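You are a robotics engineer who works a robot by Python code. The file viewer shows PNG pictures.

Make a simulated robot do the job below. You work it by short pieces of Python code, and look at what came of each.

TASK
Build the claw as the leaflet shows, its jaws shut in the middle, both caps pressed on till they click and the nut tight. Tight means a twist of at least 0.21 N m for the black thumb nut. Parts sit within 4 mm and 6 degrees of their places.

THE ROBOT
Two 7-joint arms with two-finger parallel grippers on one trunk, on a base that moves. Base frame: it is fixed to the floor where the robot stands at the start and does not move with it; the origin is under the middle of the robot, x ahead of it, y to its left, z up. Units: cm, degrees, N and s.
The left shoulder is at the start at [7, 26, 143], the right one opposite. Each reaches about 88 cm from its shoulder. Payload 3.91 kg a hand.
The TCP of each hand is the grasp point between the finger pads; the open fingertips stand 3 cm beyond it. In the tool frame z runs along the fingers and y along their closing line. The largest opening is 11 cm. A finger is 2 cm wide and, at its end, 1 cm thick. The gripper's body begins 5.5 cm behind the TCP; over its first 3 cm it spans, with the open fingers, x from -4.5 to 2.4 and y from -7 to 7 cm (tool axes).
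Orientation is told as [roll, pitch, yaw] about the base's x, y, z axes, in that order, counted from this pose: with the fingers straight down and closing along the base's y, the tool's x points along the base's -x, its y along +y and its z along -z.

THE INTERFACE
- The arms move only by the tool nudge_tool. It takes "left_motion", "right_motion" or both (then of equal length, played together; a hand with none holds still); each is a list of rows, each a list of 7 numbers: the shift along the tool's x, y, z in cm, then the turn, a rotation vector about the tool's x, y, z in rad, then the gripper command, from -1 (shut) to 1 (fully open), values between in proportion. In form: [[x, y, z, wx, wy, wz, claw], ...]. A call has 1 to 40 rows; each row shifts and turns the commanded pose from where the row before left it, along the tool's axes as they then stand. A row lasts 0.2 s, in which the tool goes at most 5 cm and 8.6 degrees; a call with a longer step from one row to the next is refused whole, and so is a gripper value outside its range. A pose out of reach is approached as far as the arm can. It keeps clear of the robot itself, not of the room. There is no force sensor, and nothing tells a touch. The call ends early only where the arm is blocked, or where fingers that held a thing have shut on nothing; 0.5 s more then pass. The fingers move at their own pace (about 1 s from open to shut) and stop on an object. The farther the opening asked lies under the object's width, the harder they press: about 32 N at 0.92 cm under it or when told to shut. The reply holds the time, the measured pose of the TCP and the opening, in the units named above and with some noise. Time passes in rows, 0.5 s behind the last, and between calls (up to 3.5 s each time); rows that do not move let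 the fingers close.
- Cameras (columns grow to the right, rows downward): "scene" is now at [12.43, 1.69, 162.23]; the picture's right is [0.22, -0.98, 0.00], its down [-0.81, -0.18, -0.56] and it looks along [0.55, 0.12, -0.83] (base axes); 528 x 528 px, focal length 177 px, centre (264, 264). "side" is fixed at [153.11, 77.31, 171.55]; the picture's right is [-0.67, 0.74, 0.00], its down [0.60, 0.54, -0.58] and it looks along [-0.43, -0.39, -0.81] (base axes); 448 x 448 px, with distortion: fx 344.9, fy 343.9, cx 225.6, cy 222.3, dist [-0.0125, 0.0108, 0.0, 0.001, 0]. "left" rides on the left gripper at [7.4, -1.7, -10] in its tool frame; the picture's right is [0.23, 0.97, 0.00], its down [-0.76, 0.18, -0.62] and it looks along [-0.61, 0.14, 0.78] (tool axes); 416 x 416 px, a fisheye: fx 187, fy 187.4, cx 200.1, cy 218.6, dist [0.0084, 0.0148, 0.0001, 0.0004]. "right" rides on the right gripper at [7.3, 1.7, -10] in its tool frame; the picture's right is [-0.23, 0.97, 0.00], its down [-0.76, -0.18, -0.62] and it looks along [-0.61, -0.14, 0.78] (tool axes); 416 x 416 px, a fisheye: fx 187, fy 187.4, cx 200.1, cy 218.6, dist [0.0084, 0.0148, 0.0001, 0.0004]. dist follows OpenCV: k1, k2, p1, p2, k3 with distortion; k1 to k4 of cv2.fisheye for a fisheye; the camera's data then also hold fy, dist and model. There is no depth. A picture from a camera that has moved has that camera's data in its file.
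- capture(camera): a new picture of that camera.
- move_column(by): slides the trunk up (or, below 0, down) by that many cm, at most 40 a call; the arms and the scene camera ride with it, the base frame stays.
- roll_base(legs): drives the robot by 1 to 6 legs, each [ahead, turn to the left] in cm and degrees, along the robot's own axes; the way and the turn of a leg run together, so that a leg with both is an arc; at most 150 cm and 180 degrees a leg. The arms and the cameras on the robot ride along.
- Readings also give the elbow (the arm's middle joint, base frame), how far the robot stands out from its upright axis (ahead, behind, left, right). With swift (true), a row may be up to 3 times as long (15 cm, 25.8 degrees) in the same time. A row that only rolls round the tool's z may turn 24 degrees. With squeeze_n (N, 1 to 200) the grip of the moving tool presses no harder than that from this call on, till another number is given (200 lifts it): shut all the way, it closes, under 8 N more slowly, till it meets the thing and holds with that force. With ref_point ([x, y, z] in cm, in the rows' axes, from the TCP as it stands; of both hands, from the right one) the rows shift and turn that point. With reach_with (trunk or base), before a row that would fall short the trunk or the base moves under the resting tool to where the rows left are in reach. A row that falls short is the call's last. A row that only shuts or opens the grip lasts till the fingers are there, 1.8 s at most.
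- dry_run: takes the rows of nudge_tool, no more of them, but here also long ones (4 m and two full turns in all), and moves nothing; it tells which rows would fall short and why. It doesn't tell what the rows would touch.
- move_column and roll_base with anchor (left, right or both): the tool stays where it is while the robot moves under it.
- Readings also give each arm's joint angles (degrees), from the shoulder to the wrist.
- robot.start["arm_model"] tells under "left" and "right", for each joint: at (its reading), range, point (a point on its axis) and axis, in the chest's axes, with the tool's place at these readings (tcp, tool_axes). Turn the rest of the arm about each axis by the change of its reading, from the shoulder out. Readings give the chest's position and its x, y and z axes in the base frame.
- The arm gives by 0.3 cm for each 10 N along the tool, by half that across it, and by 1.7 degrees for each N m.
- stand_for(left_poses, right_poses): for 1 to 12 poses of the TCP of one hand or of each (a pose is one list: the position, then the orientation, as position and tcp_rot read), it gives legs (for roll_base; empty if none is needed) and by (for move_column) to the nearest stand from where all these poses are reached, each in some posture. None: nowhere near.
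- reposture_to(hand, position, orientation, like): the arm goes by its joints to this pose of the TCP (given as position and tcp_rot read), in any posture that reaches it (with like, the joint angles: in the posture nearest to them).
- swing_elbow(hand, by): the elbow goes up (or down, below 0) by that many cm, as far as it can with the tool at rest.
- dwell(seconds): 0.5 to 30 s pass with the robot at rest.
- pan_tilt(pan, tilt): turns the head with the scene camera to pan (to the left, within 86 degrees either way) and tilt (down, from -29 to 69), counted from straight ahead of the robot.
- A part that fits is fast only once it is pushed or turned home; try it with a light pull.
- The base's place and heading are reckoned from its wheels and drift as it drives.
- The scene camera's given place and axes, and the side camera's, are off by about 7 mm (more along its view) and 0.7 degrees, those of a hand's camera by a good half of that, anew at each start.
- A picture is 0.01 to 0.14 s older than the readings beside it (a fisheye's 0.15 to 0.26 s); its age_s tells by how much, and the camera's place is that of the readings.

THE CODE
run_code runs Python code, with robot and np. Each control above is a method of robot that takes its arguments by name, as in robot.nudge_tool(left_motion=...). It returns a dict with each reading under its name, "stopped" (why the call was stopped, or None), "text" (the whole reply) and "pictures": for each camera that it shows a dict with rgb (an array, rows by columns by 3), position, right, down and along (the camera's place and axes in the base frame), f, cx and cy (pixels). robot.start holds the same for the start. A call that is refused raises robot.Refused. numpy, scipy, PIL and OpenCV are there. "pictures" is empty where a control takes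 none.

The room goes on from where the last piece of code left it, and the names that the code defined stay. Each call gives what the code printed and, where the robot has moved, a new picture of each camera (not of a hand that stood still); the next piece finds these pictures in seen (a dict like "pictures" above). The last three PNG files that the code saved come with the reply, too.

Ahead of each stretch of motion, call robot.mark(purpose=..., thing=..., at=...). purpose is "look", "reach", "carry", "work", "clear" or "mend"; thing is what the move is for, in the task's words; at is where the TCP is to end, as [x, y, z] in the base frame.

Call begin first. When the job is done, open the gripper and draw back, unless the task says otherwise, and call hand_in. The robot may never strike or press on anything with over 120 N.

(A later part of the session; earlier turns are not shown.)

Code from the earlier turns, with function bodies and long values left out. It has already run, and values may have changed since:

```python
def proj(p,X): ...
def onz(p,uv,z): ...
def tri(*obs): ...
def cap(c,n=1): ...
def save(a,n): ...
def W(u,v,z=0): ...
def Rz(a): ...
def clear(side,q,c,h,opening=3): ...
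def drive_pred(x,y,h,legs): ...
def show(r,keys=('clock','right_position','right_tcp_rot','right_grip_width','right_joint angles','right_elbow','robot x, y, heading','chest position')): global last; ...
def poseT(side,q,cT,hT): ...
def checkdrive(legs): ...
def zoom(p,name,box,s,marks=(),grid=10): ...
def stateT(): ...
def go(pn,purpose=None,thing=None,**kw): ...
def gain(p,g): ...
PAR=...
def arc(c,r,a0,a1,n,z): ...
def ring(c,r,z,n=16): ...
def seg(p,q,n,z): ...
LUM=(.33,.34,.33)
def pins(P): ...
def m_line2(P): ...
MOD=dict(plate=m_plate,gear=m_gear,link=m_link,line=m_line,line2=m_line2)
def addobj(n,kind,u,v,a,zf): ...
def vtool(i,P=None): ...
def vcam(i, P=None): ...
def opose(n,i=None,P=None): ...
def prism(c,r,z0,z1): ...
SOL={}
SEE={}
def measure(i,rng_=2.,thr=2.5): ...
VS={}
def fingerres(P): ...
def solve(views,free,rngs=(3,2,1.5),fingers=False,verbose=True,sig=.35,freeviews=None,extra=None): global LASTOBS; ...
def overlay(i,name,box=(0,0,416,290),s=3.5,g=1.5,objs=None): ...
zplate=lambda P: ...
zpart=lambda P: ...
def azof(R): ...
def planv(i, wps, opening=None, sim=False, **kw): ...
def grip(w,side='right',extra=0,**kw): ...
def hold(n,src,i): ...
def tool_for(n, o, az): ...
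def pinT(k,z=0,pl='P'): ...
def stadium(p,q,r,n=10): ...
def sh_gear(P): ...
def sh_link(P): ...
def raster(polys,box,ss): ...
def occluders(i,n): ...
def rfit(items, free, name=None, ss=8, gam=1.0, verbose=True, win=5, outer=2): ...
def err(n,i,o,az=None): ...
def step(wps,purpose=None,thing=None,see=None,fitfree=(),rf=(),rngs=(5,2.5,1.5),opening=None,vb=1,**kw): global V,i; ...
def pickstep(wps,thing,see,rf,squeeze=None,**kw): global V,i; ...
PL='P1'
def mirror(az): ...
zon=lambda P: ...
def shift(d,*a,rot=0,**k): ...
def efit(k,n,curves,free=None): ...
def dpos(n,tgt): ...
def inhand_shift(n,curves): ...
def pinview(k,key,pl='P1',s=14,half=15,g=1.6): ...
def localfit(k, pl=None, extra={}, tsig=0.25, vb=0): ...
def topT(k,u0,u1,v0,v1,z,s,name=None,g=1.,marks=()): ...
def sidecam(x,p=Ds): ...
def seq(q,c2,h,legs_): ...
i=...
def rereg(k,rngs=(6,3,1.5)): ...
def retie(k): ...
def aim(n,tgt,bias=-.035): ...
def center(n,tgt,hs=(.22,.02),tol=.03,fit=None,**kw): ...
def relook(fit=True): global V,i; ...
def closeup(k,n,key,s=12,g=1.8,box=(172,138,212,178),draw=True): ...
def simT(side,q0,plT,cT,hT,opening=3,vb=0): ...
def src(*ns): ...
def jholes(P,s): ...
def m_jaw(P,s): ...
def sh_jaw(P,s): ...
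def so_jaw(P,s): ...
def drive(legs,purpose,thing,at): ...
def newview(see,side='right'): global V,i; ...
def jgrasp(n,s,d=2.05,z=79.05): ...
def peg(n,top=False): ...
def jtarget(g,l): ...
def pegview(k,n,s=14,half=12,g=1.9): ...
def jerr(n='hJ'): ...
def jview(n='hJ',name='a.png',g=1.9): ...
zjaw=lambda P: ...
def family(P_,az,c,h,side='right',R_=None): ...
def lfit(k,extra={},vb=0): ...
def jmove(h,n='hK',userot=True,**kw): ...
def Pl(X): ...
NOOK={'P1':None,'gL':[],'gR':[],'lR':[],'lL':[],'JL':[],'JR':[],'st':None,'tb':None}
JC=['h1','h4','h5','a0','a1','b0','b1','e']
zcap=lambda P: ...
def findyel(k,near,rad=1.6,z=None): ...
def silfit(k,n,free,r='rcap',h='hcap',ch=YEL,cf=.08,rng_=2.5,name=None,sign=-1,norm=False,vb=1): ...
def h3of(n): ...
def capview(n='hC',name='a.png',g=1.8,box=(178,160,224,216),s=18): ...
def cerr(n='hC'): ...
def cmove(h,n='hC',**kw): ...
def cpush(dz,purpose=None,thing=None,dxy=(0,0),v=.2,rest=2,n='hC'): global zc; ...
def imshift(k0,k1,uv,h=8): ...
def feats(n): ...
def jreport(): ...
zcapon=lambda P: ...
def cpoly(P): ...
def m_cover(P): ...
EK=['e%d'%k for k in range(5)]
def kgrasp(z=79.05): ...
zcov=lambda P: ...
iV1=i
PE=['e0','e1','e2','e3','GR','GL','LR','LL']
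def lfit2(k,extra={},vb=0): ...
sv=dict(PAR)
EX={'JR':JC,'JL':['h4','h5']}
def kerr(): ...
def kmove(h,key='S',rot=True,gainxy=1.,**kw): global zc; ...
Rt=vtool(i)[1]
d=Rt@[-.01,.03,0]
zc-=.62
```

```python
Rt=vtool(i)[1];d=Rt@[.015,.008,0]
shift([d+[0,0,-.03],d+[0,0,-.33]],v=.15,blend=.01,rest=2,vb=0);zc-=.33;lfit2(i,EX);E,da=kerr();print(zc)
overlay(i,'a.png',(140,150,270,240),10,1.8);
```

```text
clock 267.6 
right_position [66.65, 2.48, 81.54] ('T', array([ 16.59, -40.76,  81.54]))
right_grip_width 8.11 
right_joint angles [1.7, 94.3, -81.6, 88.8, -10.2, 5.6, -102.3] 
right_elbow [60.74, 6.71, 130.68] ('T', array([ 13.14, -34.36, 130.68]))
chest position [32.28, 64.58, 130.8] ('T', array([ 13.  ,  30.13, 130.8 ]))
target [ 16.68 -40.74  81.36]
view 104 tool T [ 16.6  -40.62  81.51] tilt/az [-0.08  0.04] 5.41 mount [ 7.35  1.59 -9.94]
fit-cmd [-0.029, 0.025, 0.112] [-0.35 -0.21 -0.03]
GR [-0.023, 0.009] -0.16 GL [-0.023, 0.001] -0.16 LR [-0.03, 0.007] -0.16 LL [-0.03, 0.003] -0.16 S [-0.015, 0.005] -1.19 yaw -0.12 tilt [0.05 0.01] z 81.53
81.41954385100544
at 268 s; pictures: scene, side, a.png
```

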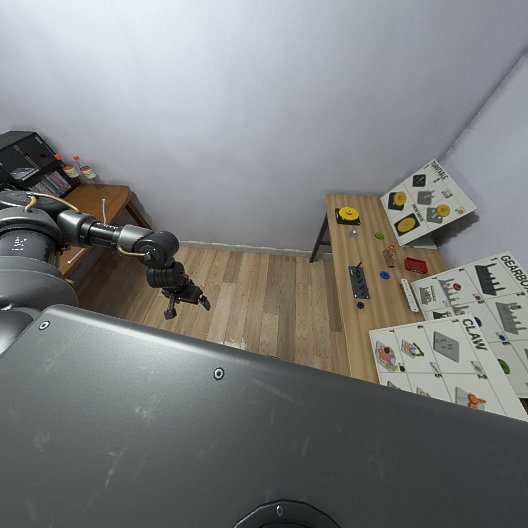

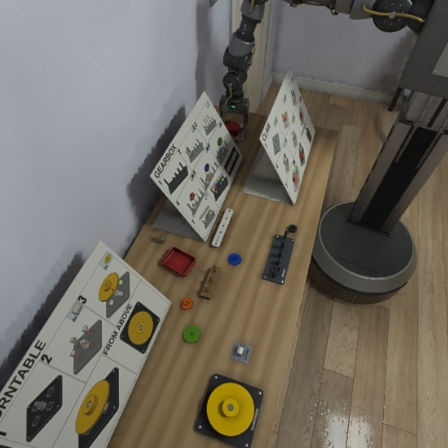

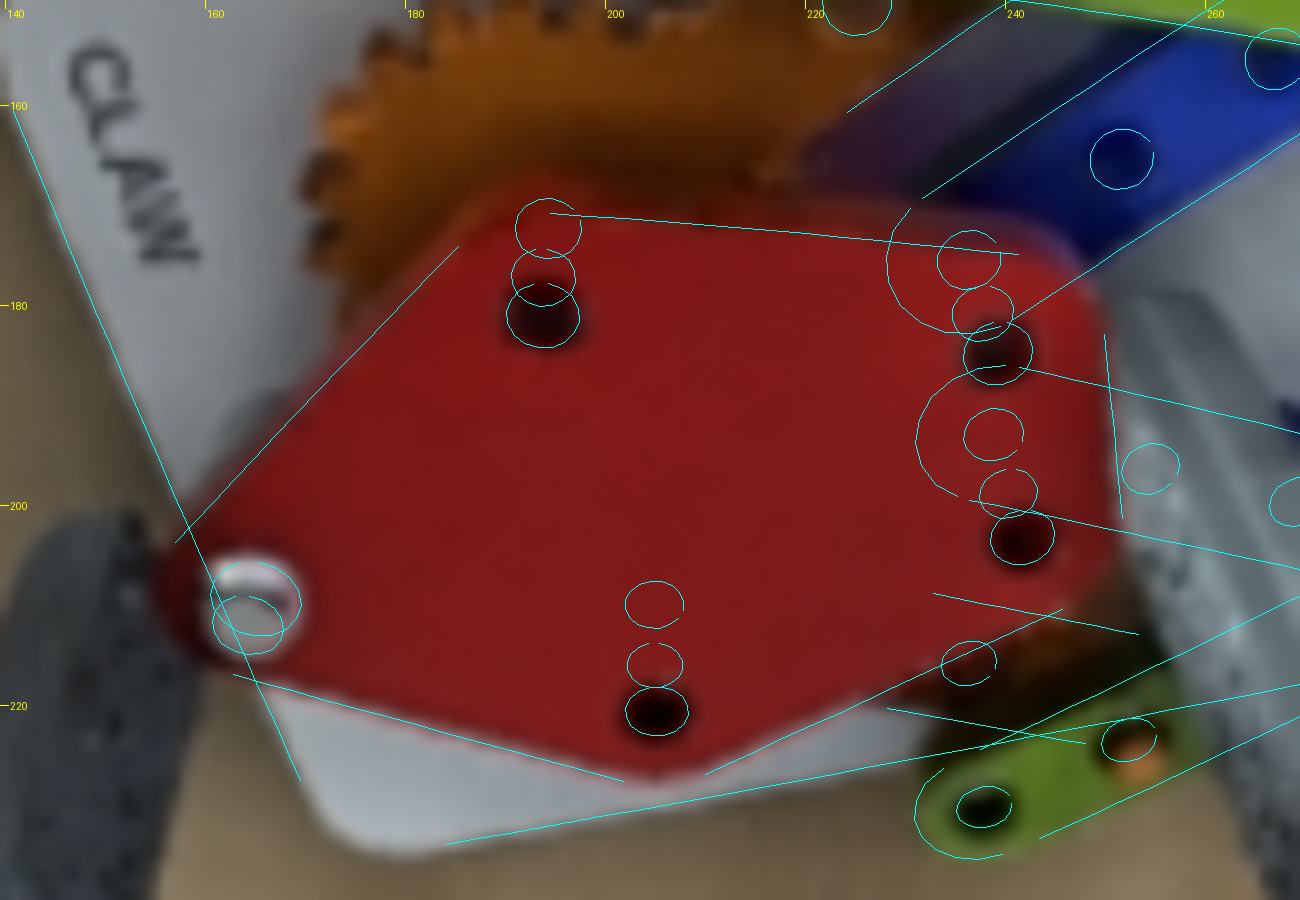

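```python
pts=np.array([[205,227],[190,223],[175,219],[193,181],[239,185],[241,203],[205,220]])
print(imshift(103,104,pts,4));print(imshift(102,103,pts,4))
for k in(98,102,103,104):
    sv=dict(PAR);efit(k,'hV',['GL','LL','LR','GR','e3'],['hV_ry','hV_z']);PAR.update(sv)
save(np.vstack([np.hstack([zoom(gain(vcam(k),3.5),None,(u-8,v-8,u+8,v+8),20,(),0) for u,v in pts[3:]]) for k in(98,103,104)]),'a.png')
```

```text
[[0.23, 0.39], [0.01, -0.01], [-0.06, -0.02], [-0.01, 0.05], [-0.07, 0.34], [-0.1, -0.23], [0.19, -0.66]]
[[0.46, -0.41], [0.03, 0.01], [0.03, 0.0], [-0.02, -0.46], [0.34, -0.02], [0.16, 0.19], [-0.01, 0.02]]
hV_ry=-0.627(0.284) hV_z=-2.521(0.009)
v 98 [ 0.    0.   -0.02 -0.1  -0.21  0.  ]  hV.GR:16,-0.08/0.16 hV.GL:16,0.17/0.17 hV.LR:16,0.15/0.13 hV.LL:16,0.29/0.14 hV.e3:14,0.07/0.12
rms 0.192
hV_ry=-0.109(0.305) hV_z=-2.543(0.009)
v 102 [ 0.1  -0.11  0.05 -0.02 -0.01 -0.32]  hV.GR:16,-0.07/0.22 hV.GL:16,0.42/0.28 hV.LR:16,-0.15/0.22 hV.LL:16,0.19/0.36 hV.e3:14,0.20/0.14
rms 0.331
hV_ry=-0.172(0.308) hV_z=-2.541(0.009)
v 103 [ 0.03  0.    0.07 -0.03 -0.04 -0.42]  hV.GR:16,-0.00/0.26 hV.GL:16,0.31/0.33 hV.LR:16,-0.16/0.23 hV.LL:16,-0.07/0.29 hV.e3:13,0.22/0.06
rms 0.31
hV_ry=-0.157(0.305) hV_z=-2.533(0.009)
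v 104 [ 0.07 -0.13  0.02 -0.05 -0.03 -0.25]  hV.GR:16,-0.14/0.26 hV.GL:16,0.27/0.19 hV.LR:16,-0.25/0.20 hV.LL:16,0.06/0.27 hV.e3:13,0.22/0.12
rms 0.296
at 268 s; pictures: a.png
```

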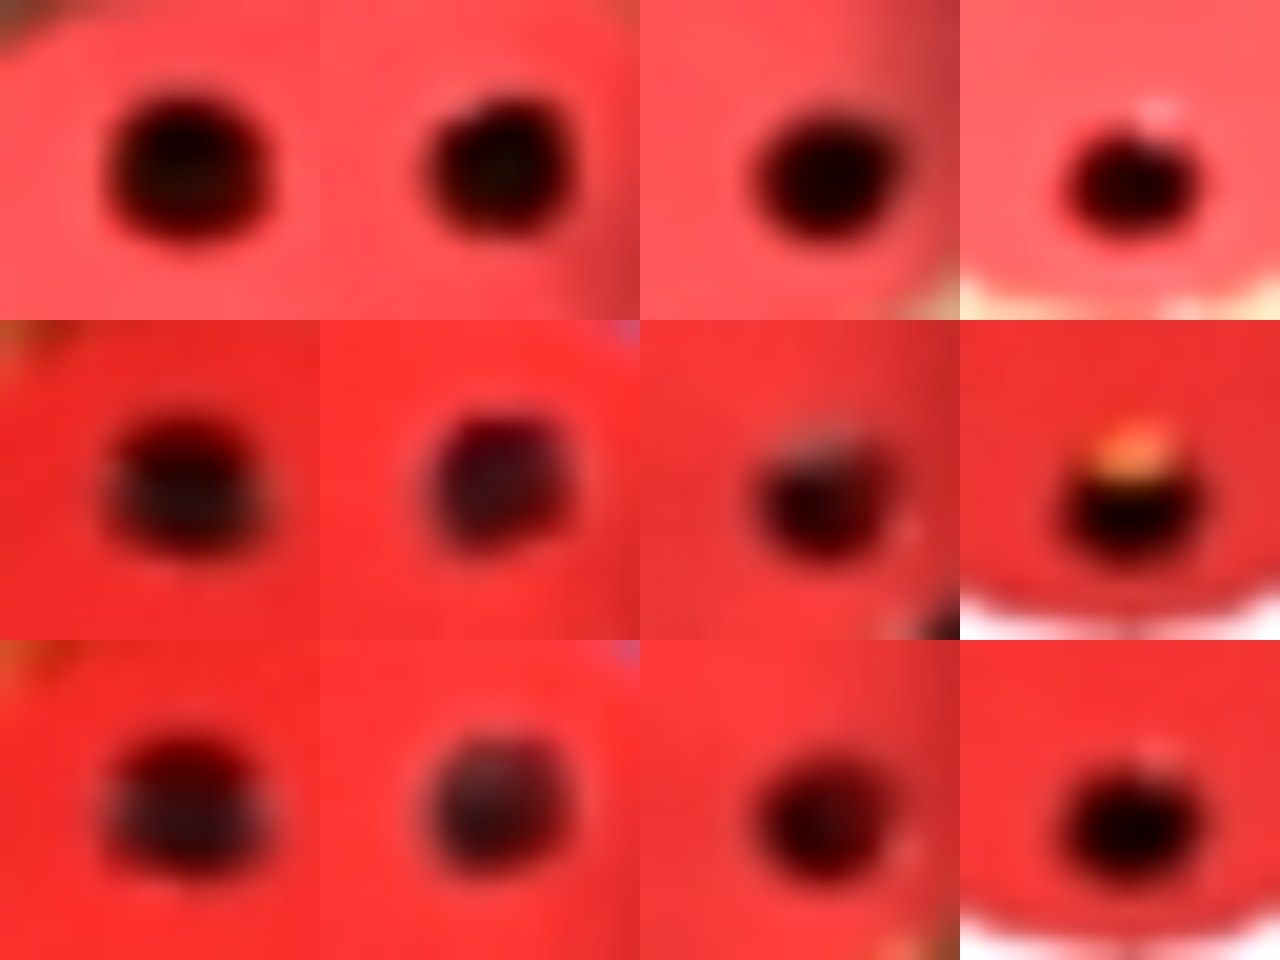

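```python
Rt=vtool(i)[1];d=Rt@[.012,0,0]
shift([d+[0,0,-.28]],v=.15,rest=2,vb=0);zc-=.28;lfit2(i,EX);E,da=kerr();print(zc)
overlay(i,'a.png',(140,150,270,240),10,1.8);
```

```text
clock 268.7 
right_position [66.7, 2.57, 81.18] ('T', array([ 16.68, -40.7 ,  81.18]))
right_grip_width 8.11 
right_joint angles [1.8, 93.7, -81.4, 88.1, -10.7, 5.8, -102.4] 
right_elbow [60.85, 6.79, 130.41] ('T', array([ 13.28, -34.34, 130.41]))
chest position [32.28, 64.55, 130.8] ('T', array([ 12.98,  30.1 , 130.8 ]))
target [ 16.68 -40.75  81.25]
view 105 tool T [ 16.66 -40.86  81.22] tilt/az [-0.16  0.14] 5.62 mount [  7.3    1.86 -10.01]
fit-cmd [-0.015, 0.023, -0.171] [-0.21  0.1   0.12]
GR [-0.032, 0.006] -0.58 GL [-0.032, 0.014] -0.57 LR [-0.025, 0.009] -0.58 LL [-0.025, 0.012] -0.58 S [-0.036, 0.012] -1.60 yaw 0.11 tilt [ 0.12 -0.08] z 81.12
81.13954385100544
at 269 s; pictures: scene, right, side, a.png
```

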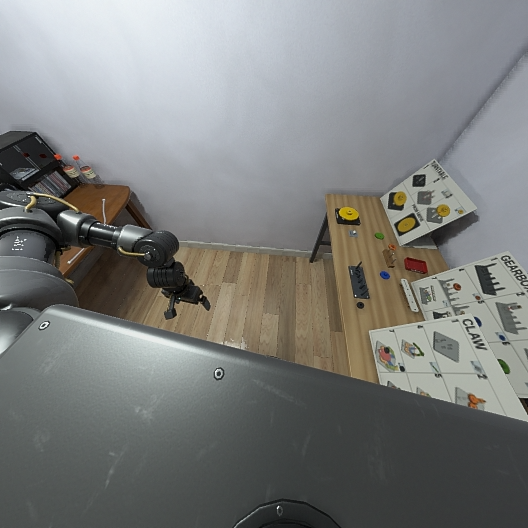

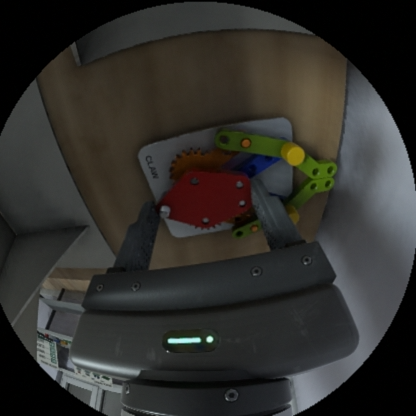

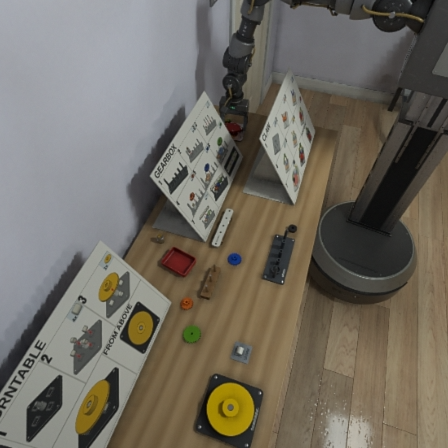

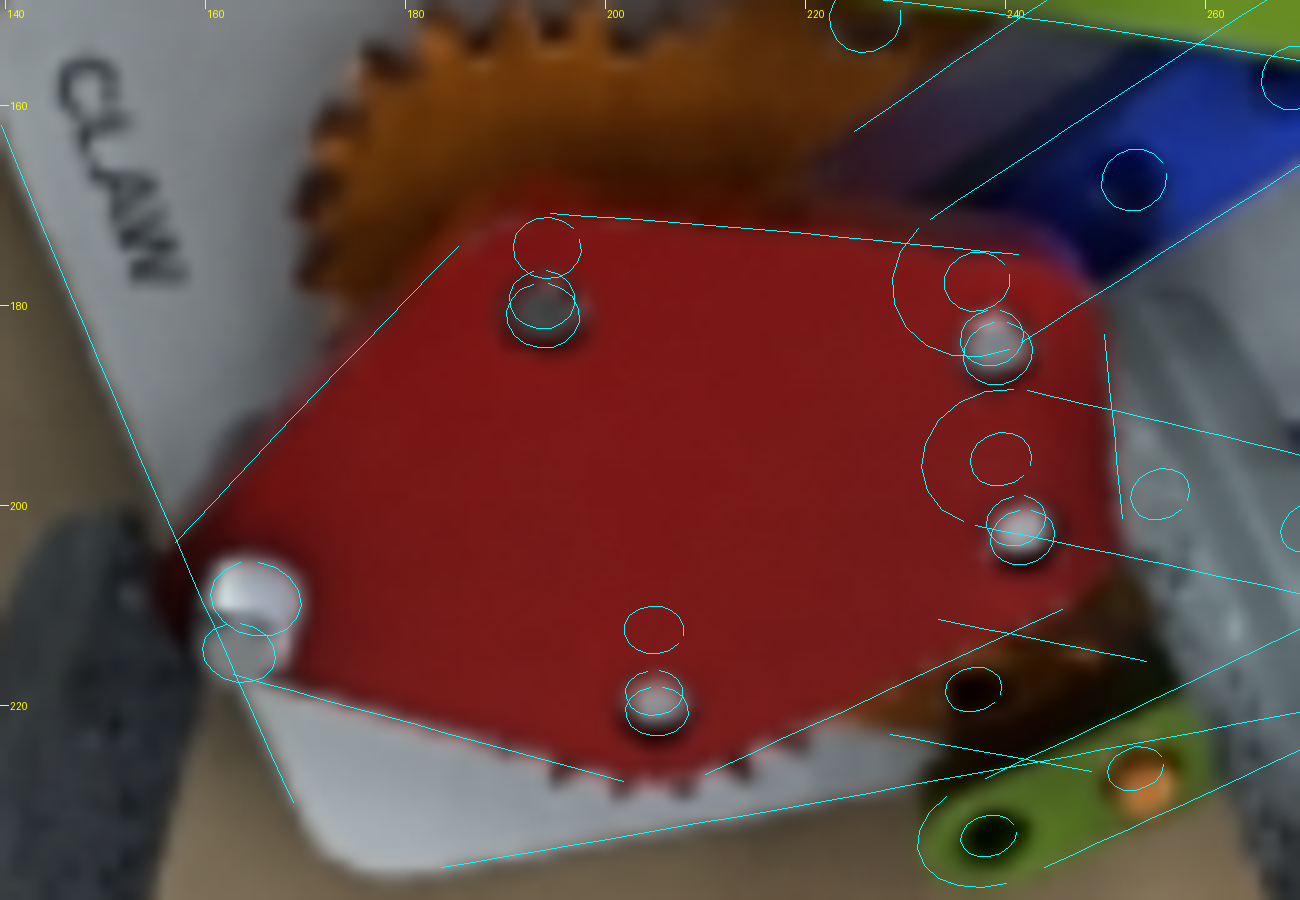

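```python
shift([d+[0,0,-.33]],v=.2,rest=1,vb=0);zc-=.33;lfit2(i,EX);E,da=kerr();print(zc)
o=opose(PL)[0];addobj('KV','cover',o[0],o[1],PAR[PL+'_a'],zcov);NOOK['KV']=[]
robot.mark(purpose='clear',thing='red cover',at=W(*(vtool(i)[0]+[0,0,5])).round(1).tolist())
grip(9.0)
shift([[0,0,2.5],[-1,0,5]],see=NOOK,v=2.5,blend=1,rest=1,vb=0);lfit2(i,EX,2);iKV=i
efit(i,'KV',EK);overlay(i,'a.png',(130,90,330,230),7,1.6)
save(np.hstack([topT(k,55.5,61,-10,-4.5,77.7,100,None,2.) for k in(57,58,59)]),'b.png')
```

```text
clock 269.6 
right_position [66.66, 2.55, 80.79] ('T', array([ 16.63, -40.7 ,  80.79]))
right_grip_width 8.11 
right_joint angles [1.7, 93.2, -81.5, 87.7, -10.3, 5.6, -102.4] 
right_elbow [61.0, 6.86, 129.89] ('T', array([ 13.44, -34.34, 129.89]))
chest position [32.32, 64.53, 130.8] ('T', array([ 13.01,  30.07, 130.8 ]))
target [ 16.67 -40.76  80.79]
view 106 tool T [ 16.69 -40.73  80.77] tilt/az [-0.24  0.09] 5.6 mount [ 7.42  1.73 -9.93]
fit-cmd [-0.022, 0.034, -0.076] [-0.31 -0.09 -0.01]
GR [-0.035, 0.004] -0.95 GL [-0.035, 0.007] -0.94 LR [-0.032, 0.004] -0.95 LL [-0.032, 0.006] -0.94 S [-0.036, 0.005] -1.98 yaw 0.04 tilt [ 0.07 -0.01] z 80.75
80.80954385100544
clock 270.4 
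right_position [66.72, 2.43, 80.68] ('T', array([ 16.63, -40.83,  80.68]))
right_grip_width 9.01 
clock 271.7 
right_position [65.76, 2.07, 85.85] ('T', array([ 15.61, -40.73,  85.85]))
right_grip_width 9.01 
right_joint angles [1.0, 101.0, -82.7, 94.8, -8.4, 6.3, -101.4] 
right_elbow [60.63, 6.79, 135.04] ('T', array([ 13.08, -34.24, 135.04]))
chest position [32.33, 64.54, 130.8] ('T', array([ 13.02,  30.07, 130.8 ]))
target [ 15.66 -40.75  85.75]
view 107 tool T [ 15.82 -40.71  85.77] tilt/az [-0.16 -0.  ] 5.5 mount [ 7.55  1.7  -9.88]
fit-cmd [0.194, 0.006, -0.003] [-0.25 -0.   -0.02]

v 107 [ 0.06 -0.07  0.03 -0.02 -0.02 -0.25]  P1.e0:28,0.01/0.24 P1.e1:19,-0.01/0.14 P1.e2:14,-0.17/0.15 P1.e3:8,-0.09/0.10 P1.GR:16,-0.46/0.22 P1.GL:16,-0.39/0.30 P1.LR:16,-0.51/0.30 P1.LL:16,0.09/0.45 JL.h4:16,-0.19/0.26 JL.h5:16,0.13/0.26 JR.h1:16,-0.10/0.17 JR.h4:16,-0.17/0.27 JR.h5:16,-0.01/0.33 JR.a0:15,0.08/0.16 JR.a1:15,-0.13/0.14 JR.b0:6,0.04/0.07 JR.b1:7,-0.11/0.25 JR.e:9,0.19/0.24
rms 0.316
KV_u=16.681(0.007) KV_v=-40.590(0.010) KV_a=5.663(0.242)
v 107 [ 0.06 -0.07  0.03 -0.02 -0.02 -0.25]  KV.e0:7,-0.10/0.09 KV.e1:14,0.06/0.23 KV.e2:14,0.02/0.15 KV.e3:13,-0.08/0.44 KV.e4:14,0.12/0.24
rms 0.28
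at 272 s; pictures: scene, right, side, a.png, b.png
```

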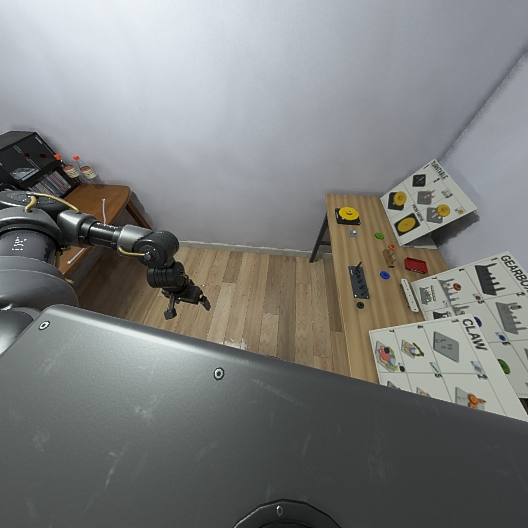

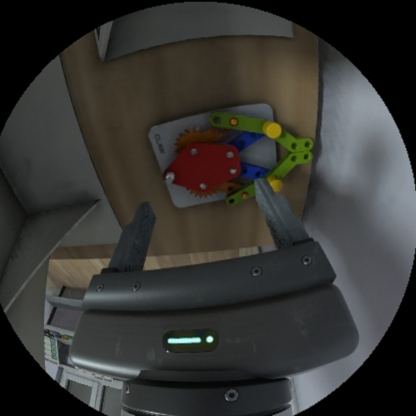

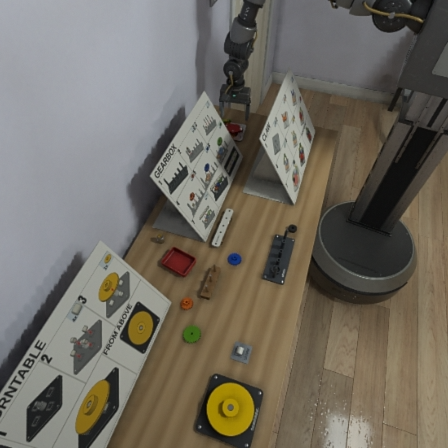

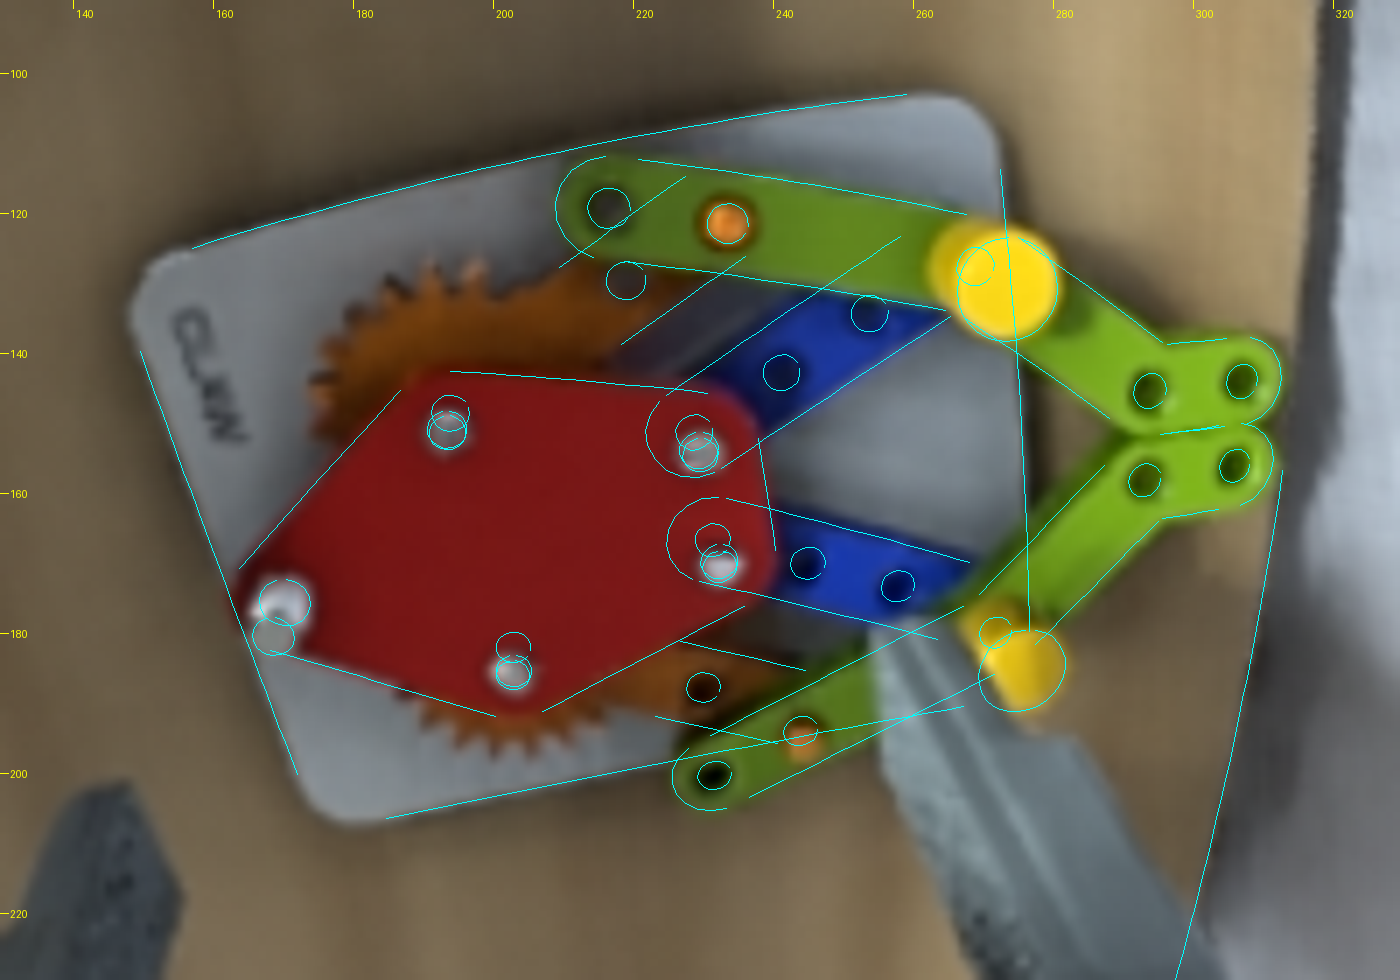

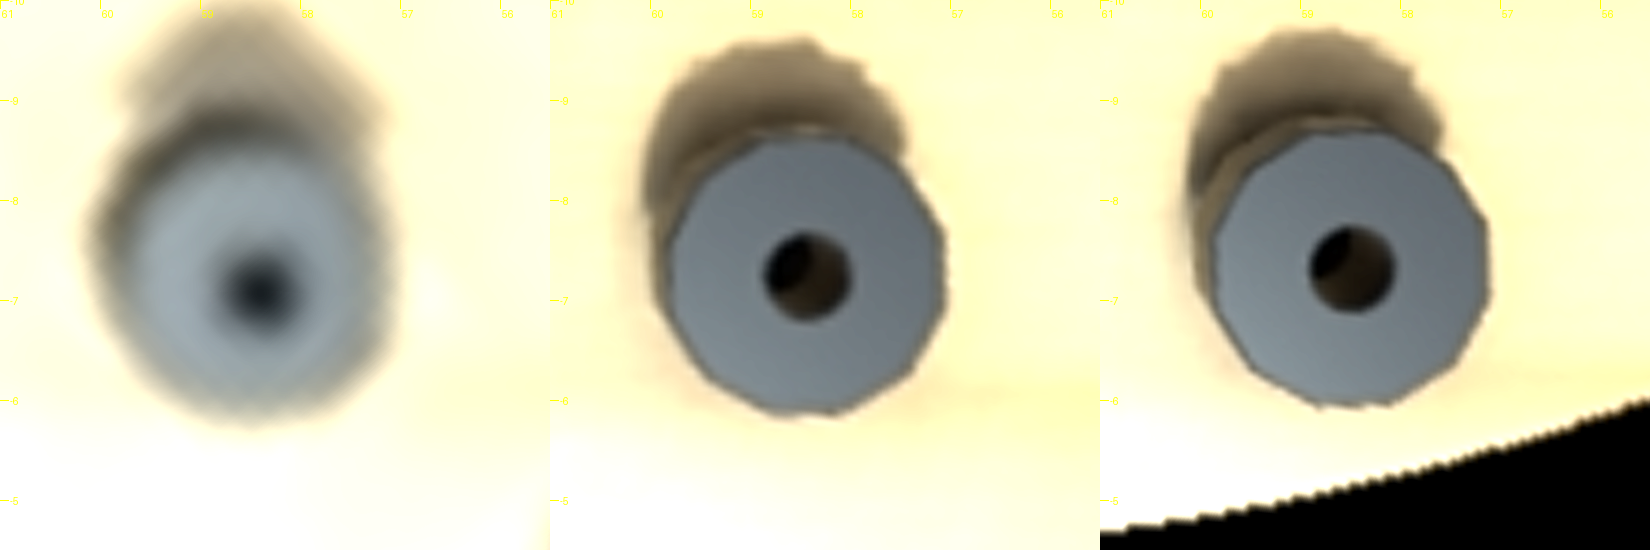

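```python
addobj('KV','cover',*opose(PL)[0][:2],PAR[PL+'_a'],zcov)
c0_,h0_=stateT();q0_=np.array(last['right_joint angles']);pN=np.array([58.45,-7.3,79.3]);pS=pinT('S',0,PL);pS[2]=82.
for d,a in ((0,42),):
    x,y,h=drive_pred(c0_[0],c0_[1],h0_,[[d,a]]);c2=np.array([x,y,c0_[2]]);print('--- drive',d,a,c2,h)
    q=seq(q0_,c0_,h0_,[('up',[((16.5,-39,96),20),((21,-35,107),45)])])
    for f in np.linspace(0,1,9):
        x,y,hh=drive_pred(c0_[0],c0_[1],h0_,[[d*f,a*f]]);cc=np.array([x,y,c0_[2]]);print('  ',poseT('right',q,cc,hh)[0],{k:float(v) for k,v in clear('right',q,cc,hh,4)[0].items()})
    pe,Re=poseT('right',q,c2,h)
    q=seq(q,c2,h,[('pre',[(pN+[0,0,8],91),(pN,91)]),('back',[(pN+[0,0,8],91),(pe,100)])])
    q=seq(q,c0_,h0_,[('down',[((17,-38,93),62),(pS,65)]),('turn',[(pS,65-k) for k in range(30,331,30)])])
```

```text
--- drive 0 42 [ 13.02  30.07 130.8 ] 35.63721863103179
up sim 9 [  -2.  134.  -71.  123.  -12.   13. -131.] el [ 16. -26. 155.] {'claw': 7.9, 'gear': 3.6, 'turn': 67.5, 'wall': 10.8} lim 13 
   [ 21. -35. 107.] {'claw': 8.3, 'gear': 12.3, 'turn': 68.0, 'wall': 16.7}
   [ 26.92 -34.   107.  ] {'claw': 7.4, 'gear': 10.8, 'turn': 63.6, 'wall': 17.9}
   [ 32.72 -32.46 107.  ] {'claw': 6.1, 'gear': 12.3, 'turn': 59.1, 'wall': 19.6}
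   [ 38.36 -30.39 107.  ] {'claw': 4.4, 'gear': 14.2, 'turn': 54.6, 'wall': 21.7}
   [ 43.79 -27.82 107.  ] {'claw': 2.5, 'gear': 16.7, 'turn': 50.9, 'wall': 24.3}
   [ 48.96 -24.76 107.  ] {'claw': 1.8, 'gear': 19.5, 'turn': 47.3, 'wall': 27.3}
   [ 53.82 -21.24 107.  ] {'claw': 4.0, 'gear': 22.8, 'turn': 44.9, 'wall': 30.9}
   [ 58.35 -17.29 107.  ] {'claw': 9.4, 'gear': 26.5, 'turn': 43.8, 'wall': 34.8}
   [ 62.49 -12.95 107.  ] {'claw': 14.9, 'gear': 30.5, 'turn': 43.6, 'wall': 39.1}
pre sim 10 [ -11.   89.  -60.  108.  -20.  -18. -139.] el [ 57. -17. 127.] {'claw': 5.8, 'gear': 23.0, 'turn': 40.8, 'wall': 33.9} lim 15 
back sim 10 [  -5.  135.  -72.  123.   -9.   13. -143.] el [ 53.  -9. 155.] {'claw': 6.4, 'gear': 23.7, 'turn': 41.2, 'wall': 34.0} lim 12 
down sim 9 [  -9.   96.  -74.   97.   -7.   -0. -160.] el [ 14. -34. 132.] {'claw': 4.4, 'gear': 7.3, 'turn': 69.8, 'wall': 14.3} lim 12 
turn sim 46 [ 11.  96. -91.  97. -10.  -1. 169.] el [ 13. -34. 132.] {'claw': 2.5, 'gear': 3.2, 'turn': 67.5, 'wall': 9.1} lim 3
at 272 s; pictures: none, as the robot has not moved
```

```python
pn=planv(i,[((16,-39.5,96),22),((21,-37.5,107),47)],opening=4.0,sim=True,rest=0)
go(pn,'reach','black thumb nut')
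LEGS=[[0,42]];at=checkdrive(LEGS)
assert last['right_position'][2]>106.5
drive(LEGS,'reach','black thumb nut',at)
newview({});iN0=i
topT(i,44,72,-18,2,77.5,45,'a.png',1.3,marks=[pN]);
```

```text
sim 8 [  -3.  133.  -72.  118.  -11.   16. -134.] el [ 16. -26. 154.] {'claw': 8.9, 'gear': 3.6, 'turn': 67.4, 'wall': 10.8} lim 14 
clock 273.9 
right_position [69.01, 7.23, 107.09] ('T', array([ 20.8 , -37.53, 107.09]))
right_grip_width 4.09 
right_joint angles [-2.4, 133.1, -71.8, 117.4, -11.4, 16.6, -134.5] 
right_elbow [59.41, 15.01, 154.5] ('T', array([ 15.59, -26.32, 154.5 ]))
chest position [32.3, 64.51, 130.76] ('T', array([ 12.98,  30.06, 130.76]))
target [ 21.  -37.5 107. ]
[12.98 30.06  4.14] leg 36.8 colv 18.6 R [ 33.  -34.9 107. ] {'claw': 8.6, 'gear': 10.2, 'turn': 58.2, 'wall': 17.1} L [40. 66. 90.] 68.8
[12.98 30.06 14.64] leg 36.8 colv 15.1 R [ 44.5 -30.2 107. ] {'claw': 4.5, 'gear': 14.7, 'turn': 49.3, 'wall': 21.8} L [33. 70. 90.] 73.2
[12.98 30.06 25.14] leg 36.8 colv 12.1 R [ 54.9 -23.5 107. ] {'claw': 4.1, 'gear': 21.0, 'turn': 42.8, 'wall': 28.6} L [26. 74. 90.] 76.5
[12.98 30.06 35.64] leg 36.8 colv 9.7 R [ 64.  -14.9 107. ] {'claw': 15.0, 'gear': 28.9, 'turn': 41.3, 'wall': 37.1} L [18. 75. 90.] 76.3
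clock 276.4 
right_position [97.8, 46.82, 106.96] ('T', array([ 64.05, -14.61, 106.96]))
right_grip_width 4.09 
robot x, y, heading [31.99, 64.53, 62.4] 
chest position [32.18, 64.54, 130.92] ('T', array([ 12.89,  30.14, 130.92]))
(array([ 12.89,  30.14, 130.92]), np.float64(35.986379297786165))
view 108 tool T [ 64.1  -14.75 106.96] tilt/az [-0.26 -0.14] 89.63 mount [ 7.2   1.78 -9.95]
at 276 s; pictures: scene, right, left, side, a.png
```

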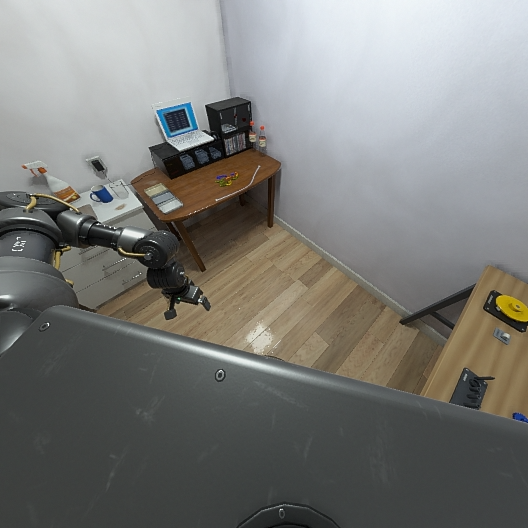

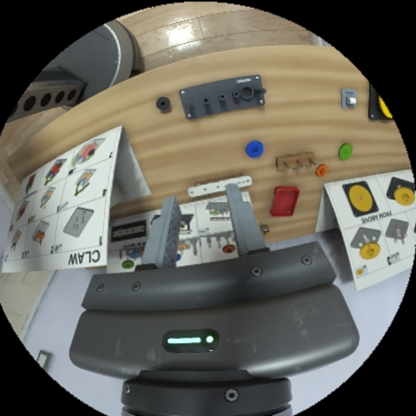

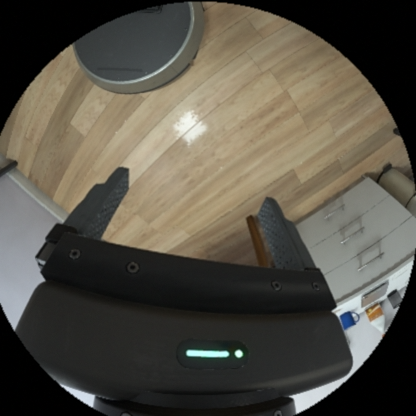

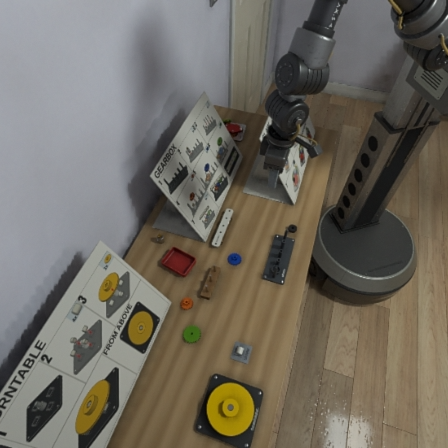

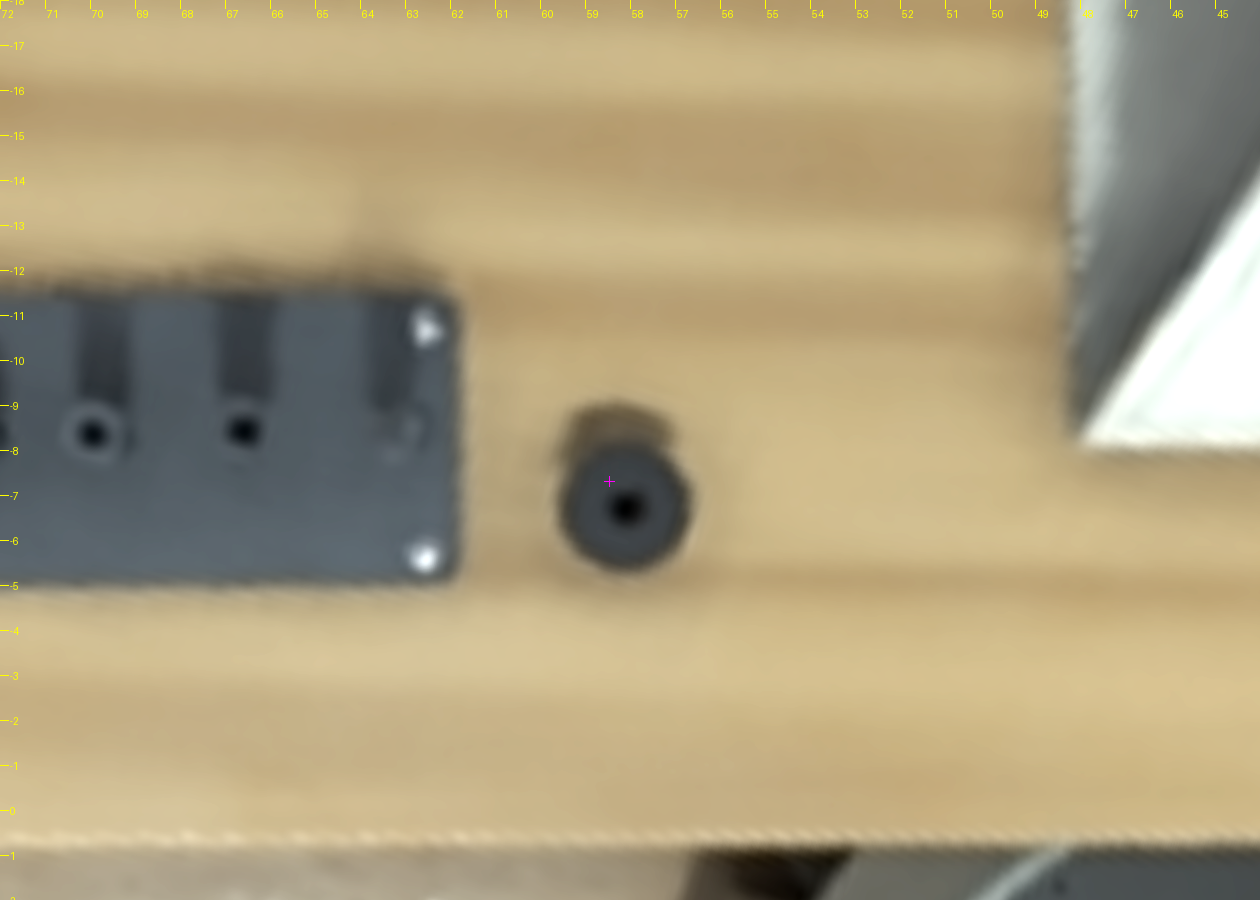

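```python
PAR.update(rn=1.39,hn=1.7,rnh=.42)
def m_nut(P):
    C={'h':(*ring((0,0),P['rnh'],0,20),LUM,1)};X=[];N=[]
    for k in range(12):
        a,n=seg((P['rn'],-.22),(P['rn'],.22),3,0);X.append(a@Rz(30*k).T);N.append(n@Rz(30*k).T)
    C['o']=(np.vstack(X),np.vstack(N),(-1,0,1.),-1);return C
MOD['nut']=m_nut;SOL['nut']=lambda P:[prism((0,0),1.45,-P['hn'],0)]
znut=lambda P:P['zT']+P['hn'];addobj('N','nut',58.1,-6.72,1,znut)
pN=np.array([58.1,-6.72,79.3])
step([(pN+[0,0,9],91),(pN+[0,0,2.8],91)],'reach','black thumb nut',see={'N':[]},opening=3.9,sim=True,rest=4)
for k in range(6): PAR['v%d_%d'%(i,k)]=PAR.get('v%d_%d'%(i,k),0)*.4
print(vtool(i)[0]);overlay(i,'a.png',(160,150,250,220),14,1.6);iN1=i
```

```text
sim 13 [ -11.   93.  -61.  113.  -19.  -19. -137.] el [ 57. -17. 130.] {'claw': 6.9, 'gear': 24.7, 'turn': 41.6, 'wall': 34.4} lim 16 
clock 279.1 
right_position [88.96, 51.42, 82.2] ('T', array([58.13, -6.59, 82.2 ]))
right_grip_width 4.09 
right_joint angles [-10.4, 93.6, -61.1, 113.7, -19.8, -19.1, -136.7] 
right_elbow [92.95, 42.21, 129.98] ('T', array([ 57.67, -16.62, 129.98]))
chest position [32.13, 64.59, 130.92] ('T', array([ 12.87,  30.2 , 130.92]))
target [58.1  -6.72 82.1 ]
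view 109 tool T [58.1  -6.61 82.17] tilt/az [ 0.03 -0.3 ] 91.11 mount [ 7.32  1.69 -9.93]
fit-cmd [0.0, 0.0, 0.0] [-0. -0.  0.]
[58.1  -6.65 82.14]
at 279 s; pictures: scene, right, side, a.png
```

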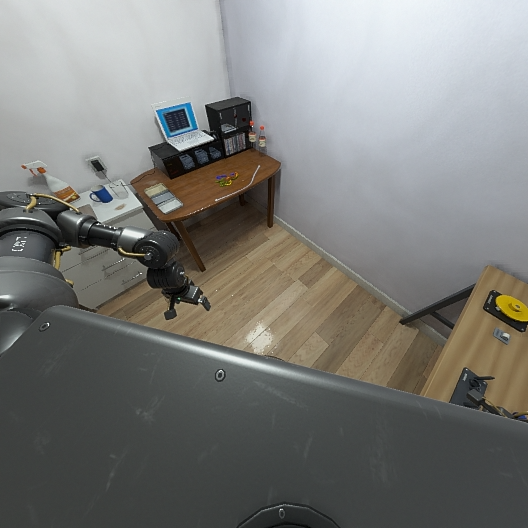

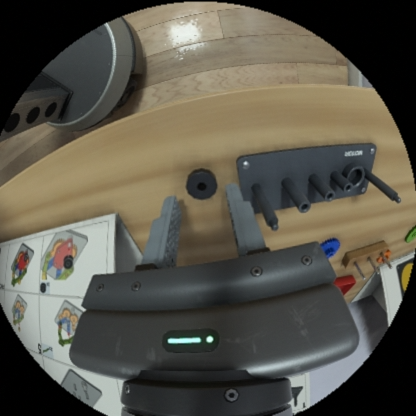

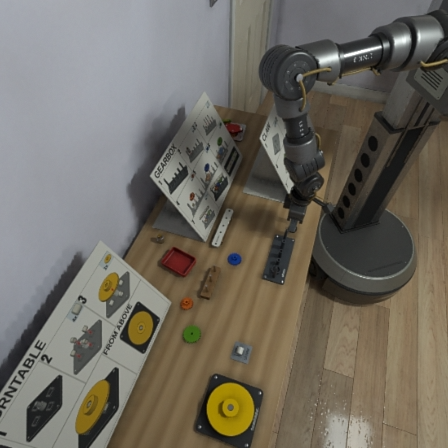

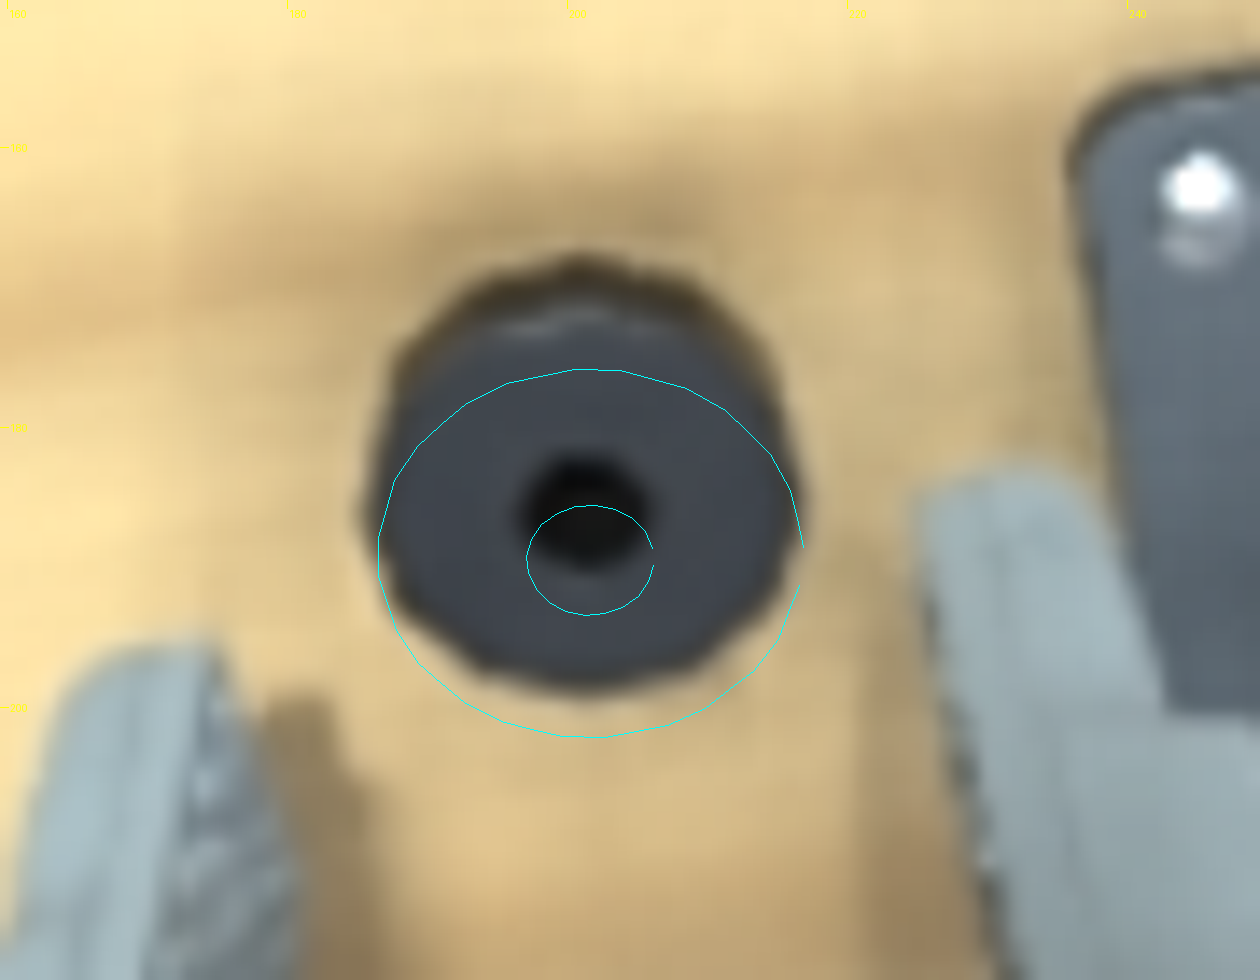

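```python
uv108=proj(vcam(108),np.array([58.1,-6.72,77.5]));print(tri((vcam(108),uv108),(vcam(109),np.array([201.3,186.0]))))
u57=proj(vcam(57),np.array([58.41,-7.08,77.7]));u58=proj(vcam(58),np.array([58.43,-7.25,77.7]));u59=proj(vcam(59),np.array([58.48,-7.32,77.7]))
print(tri((vcam(57),u57),(vcam(58),u58),(vcam(59),u59)))
for z in(76.6,76.8,77.,77.2): print(z,[round(1.39*(vcam(k)['position'][2]-z)/(vcam(k)['position'][2]-77.7),3) for k in(58,59)],np.linalg.norm(onz(vcam(i),(185.5,186.),z)-onz(vcam(i),(216.9,186.),z))/2)
ims=[]
for h in(.8,1.0,1.2):
    c=vcam(i);t=onz(c,(201.3,186.0),PAR['zT']+h);P12=lambda z:proj(c,arc(t,1.5/np.cos(np.radians(15)),16,376,13,z)[0])
    ims.append(zoom(gain(c,1.6),None,(180,162,222,204),13,[P12(t[2]),P12(PAR['zT'])],0))
save(np.hstack(ims),'a.png');zoom(gain(cap('side',16),1.5),'b.png',(270,205,320,250),16);
```

```text
(array([58.02, -6.72, 76.8 ]), [array([ 0.2, -0.1]), array([-0.5,  0.2])])
(array([58.64, -7.4 , 78.34]), [array([-0. , -0.3]), array([0.2, 0.5]), array([-1.2, -1.2])])
76.6 [np.float64(1.496), np.float64(1.521)] 1.518196008086351
76.8 [np.float64(1.477), np.float64(1.497)] 1.4991101490022192
77.0 [np.float64(1.458), np.float64(1.473)] 1.4800242899180869
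77.2 [np.float64(1.438), np.float64(1.45)] 1.4609384308339546
at 279 s; pictures: a.png, b.png
```

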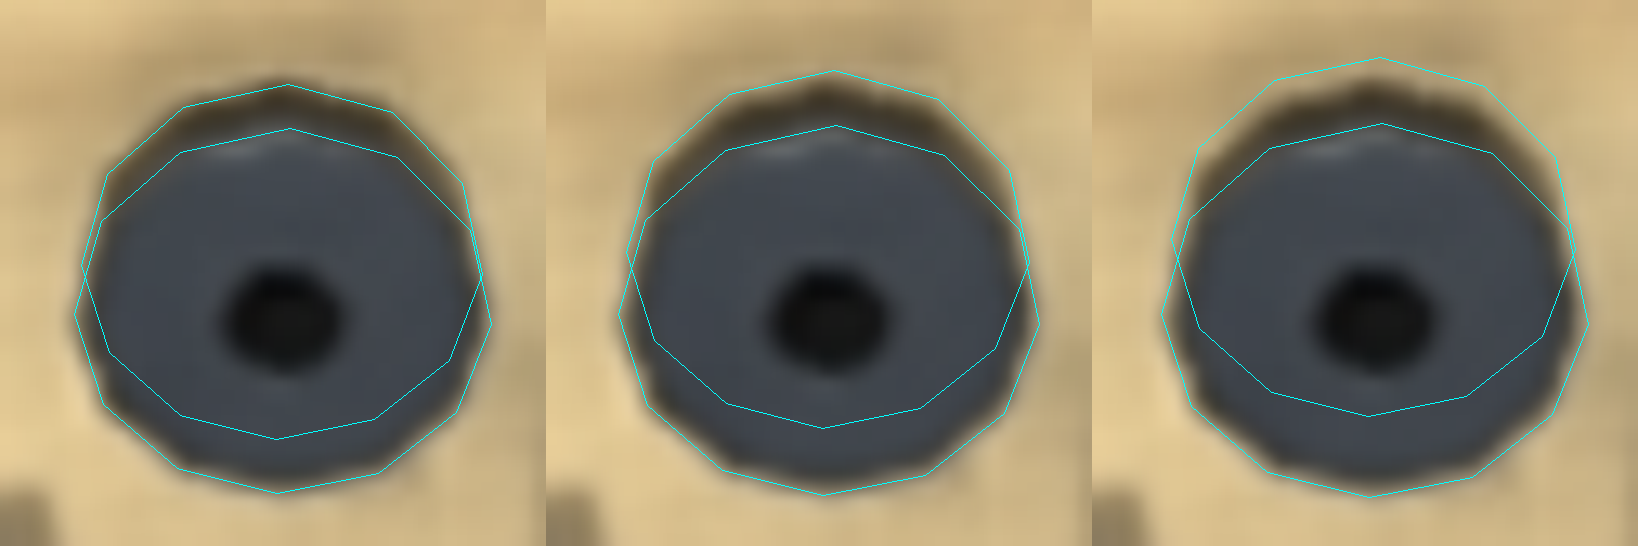

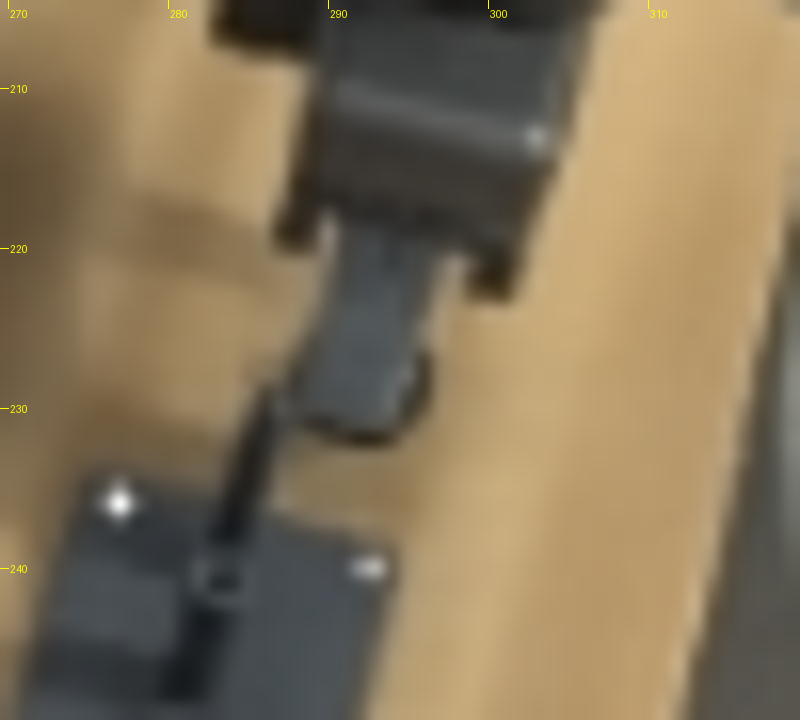

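```python
ims=[]
for k in(70,71,84,85):
    c=vcam(k);t=np.array([58.2,-7.,76.5]);m=proj(c,t).astype(int);P12=lambda z:proj(c,arc(t,1.52,16,376,13,z)[0])
    ims.append(np.vstack([zoom(gain(c,1.6),None,(m[0]-14,m[1]-14,m[0]+14,m[1]+14),14,mk,0) for mk in([],[P12(76.7),P12(75.76)])]))
save(np.hstack(ims),'a.png')
save(np.hstack([topT(k,54,70,-13,-3,76.3,55,None,1.6) for k in(108,109)]),'b.png')
zoom(gain(vcam(109),1.3),'c.png',(30,215,130,300),12);
```

```text
at 279 s; pictures: a.png, b.png, c.png
```

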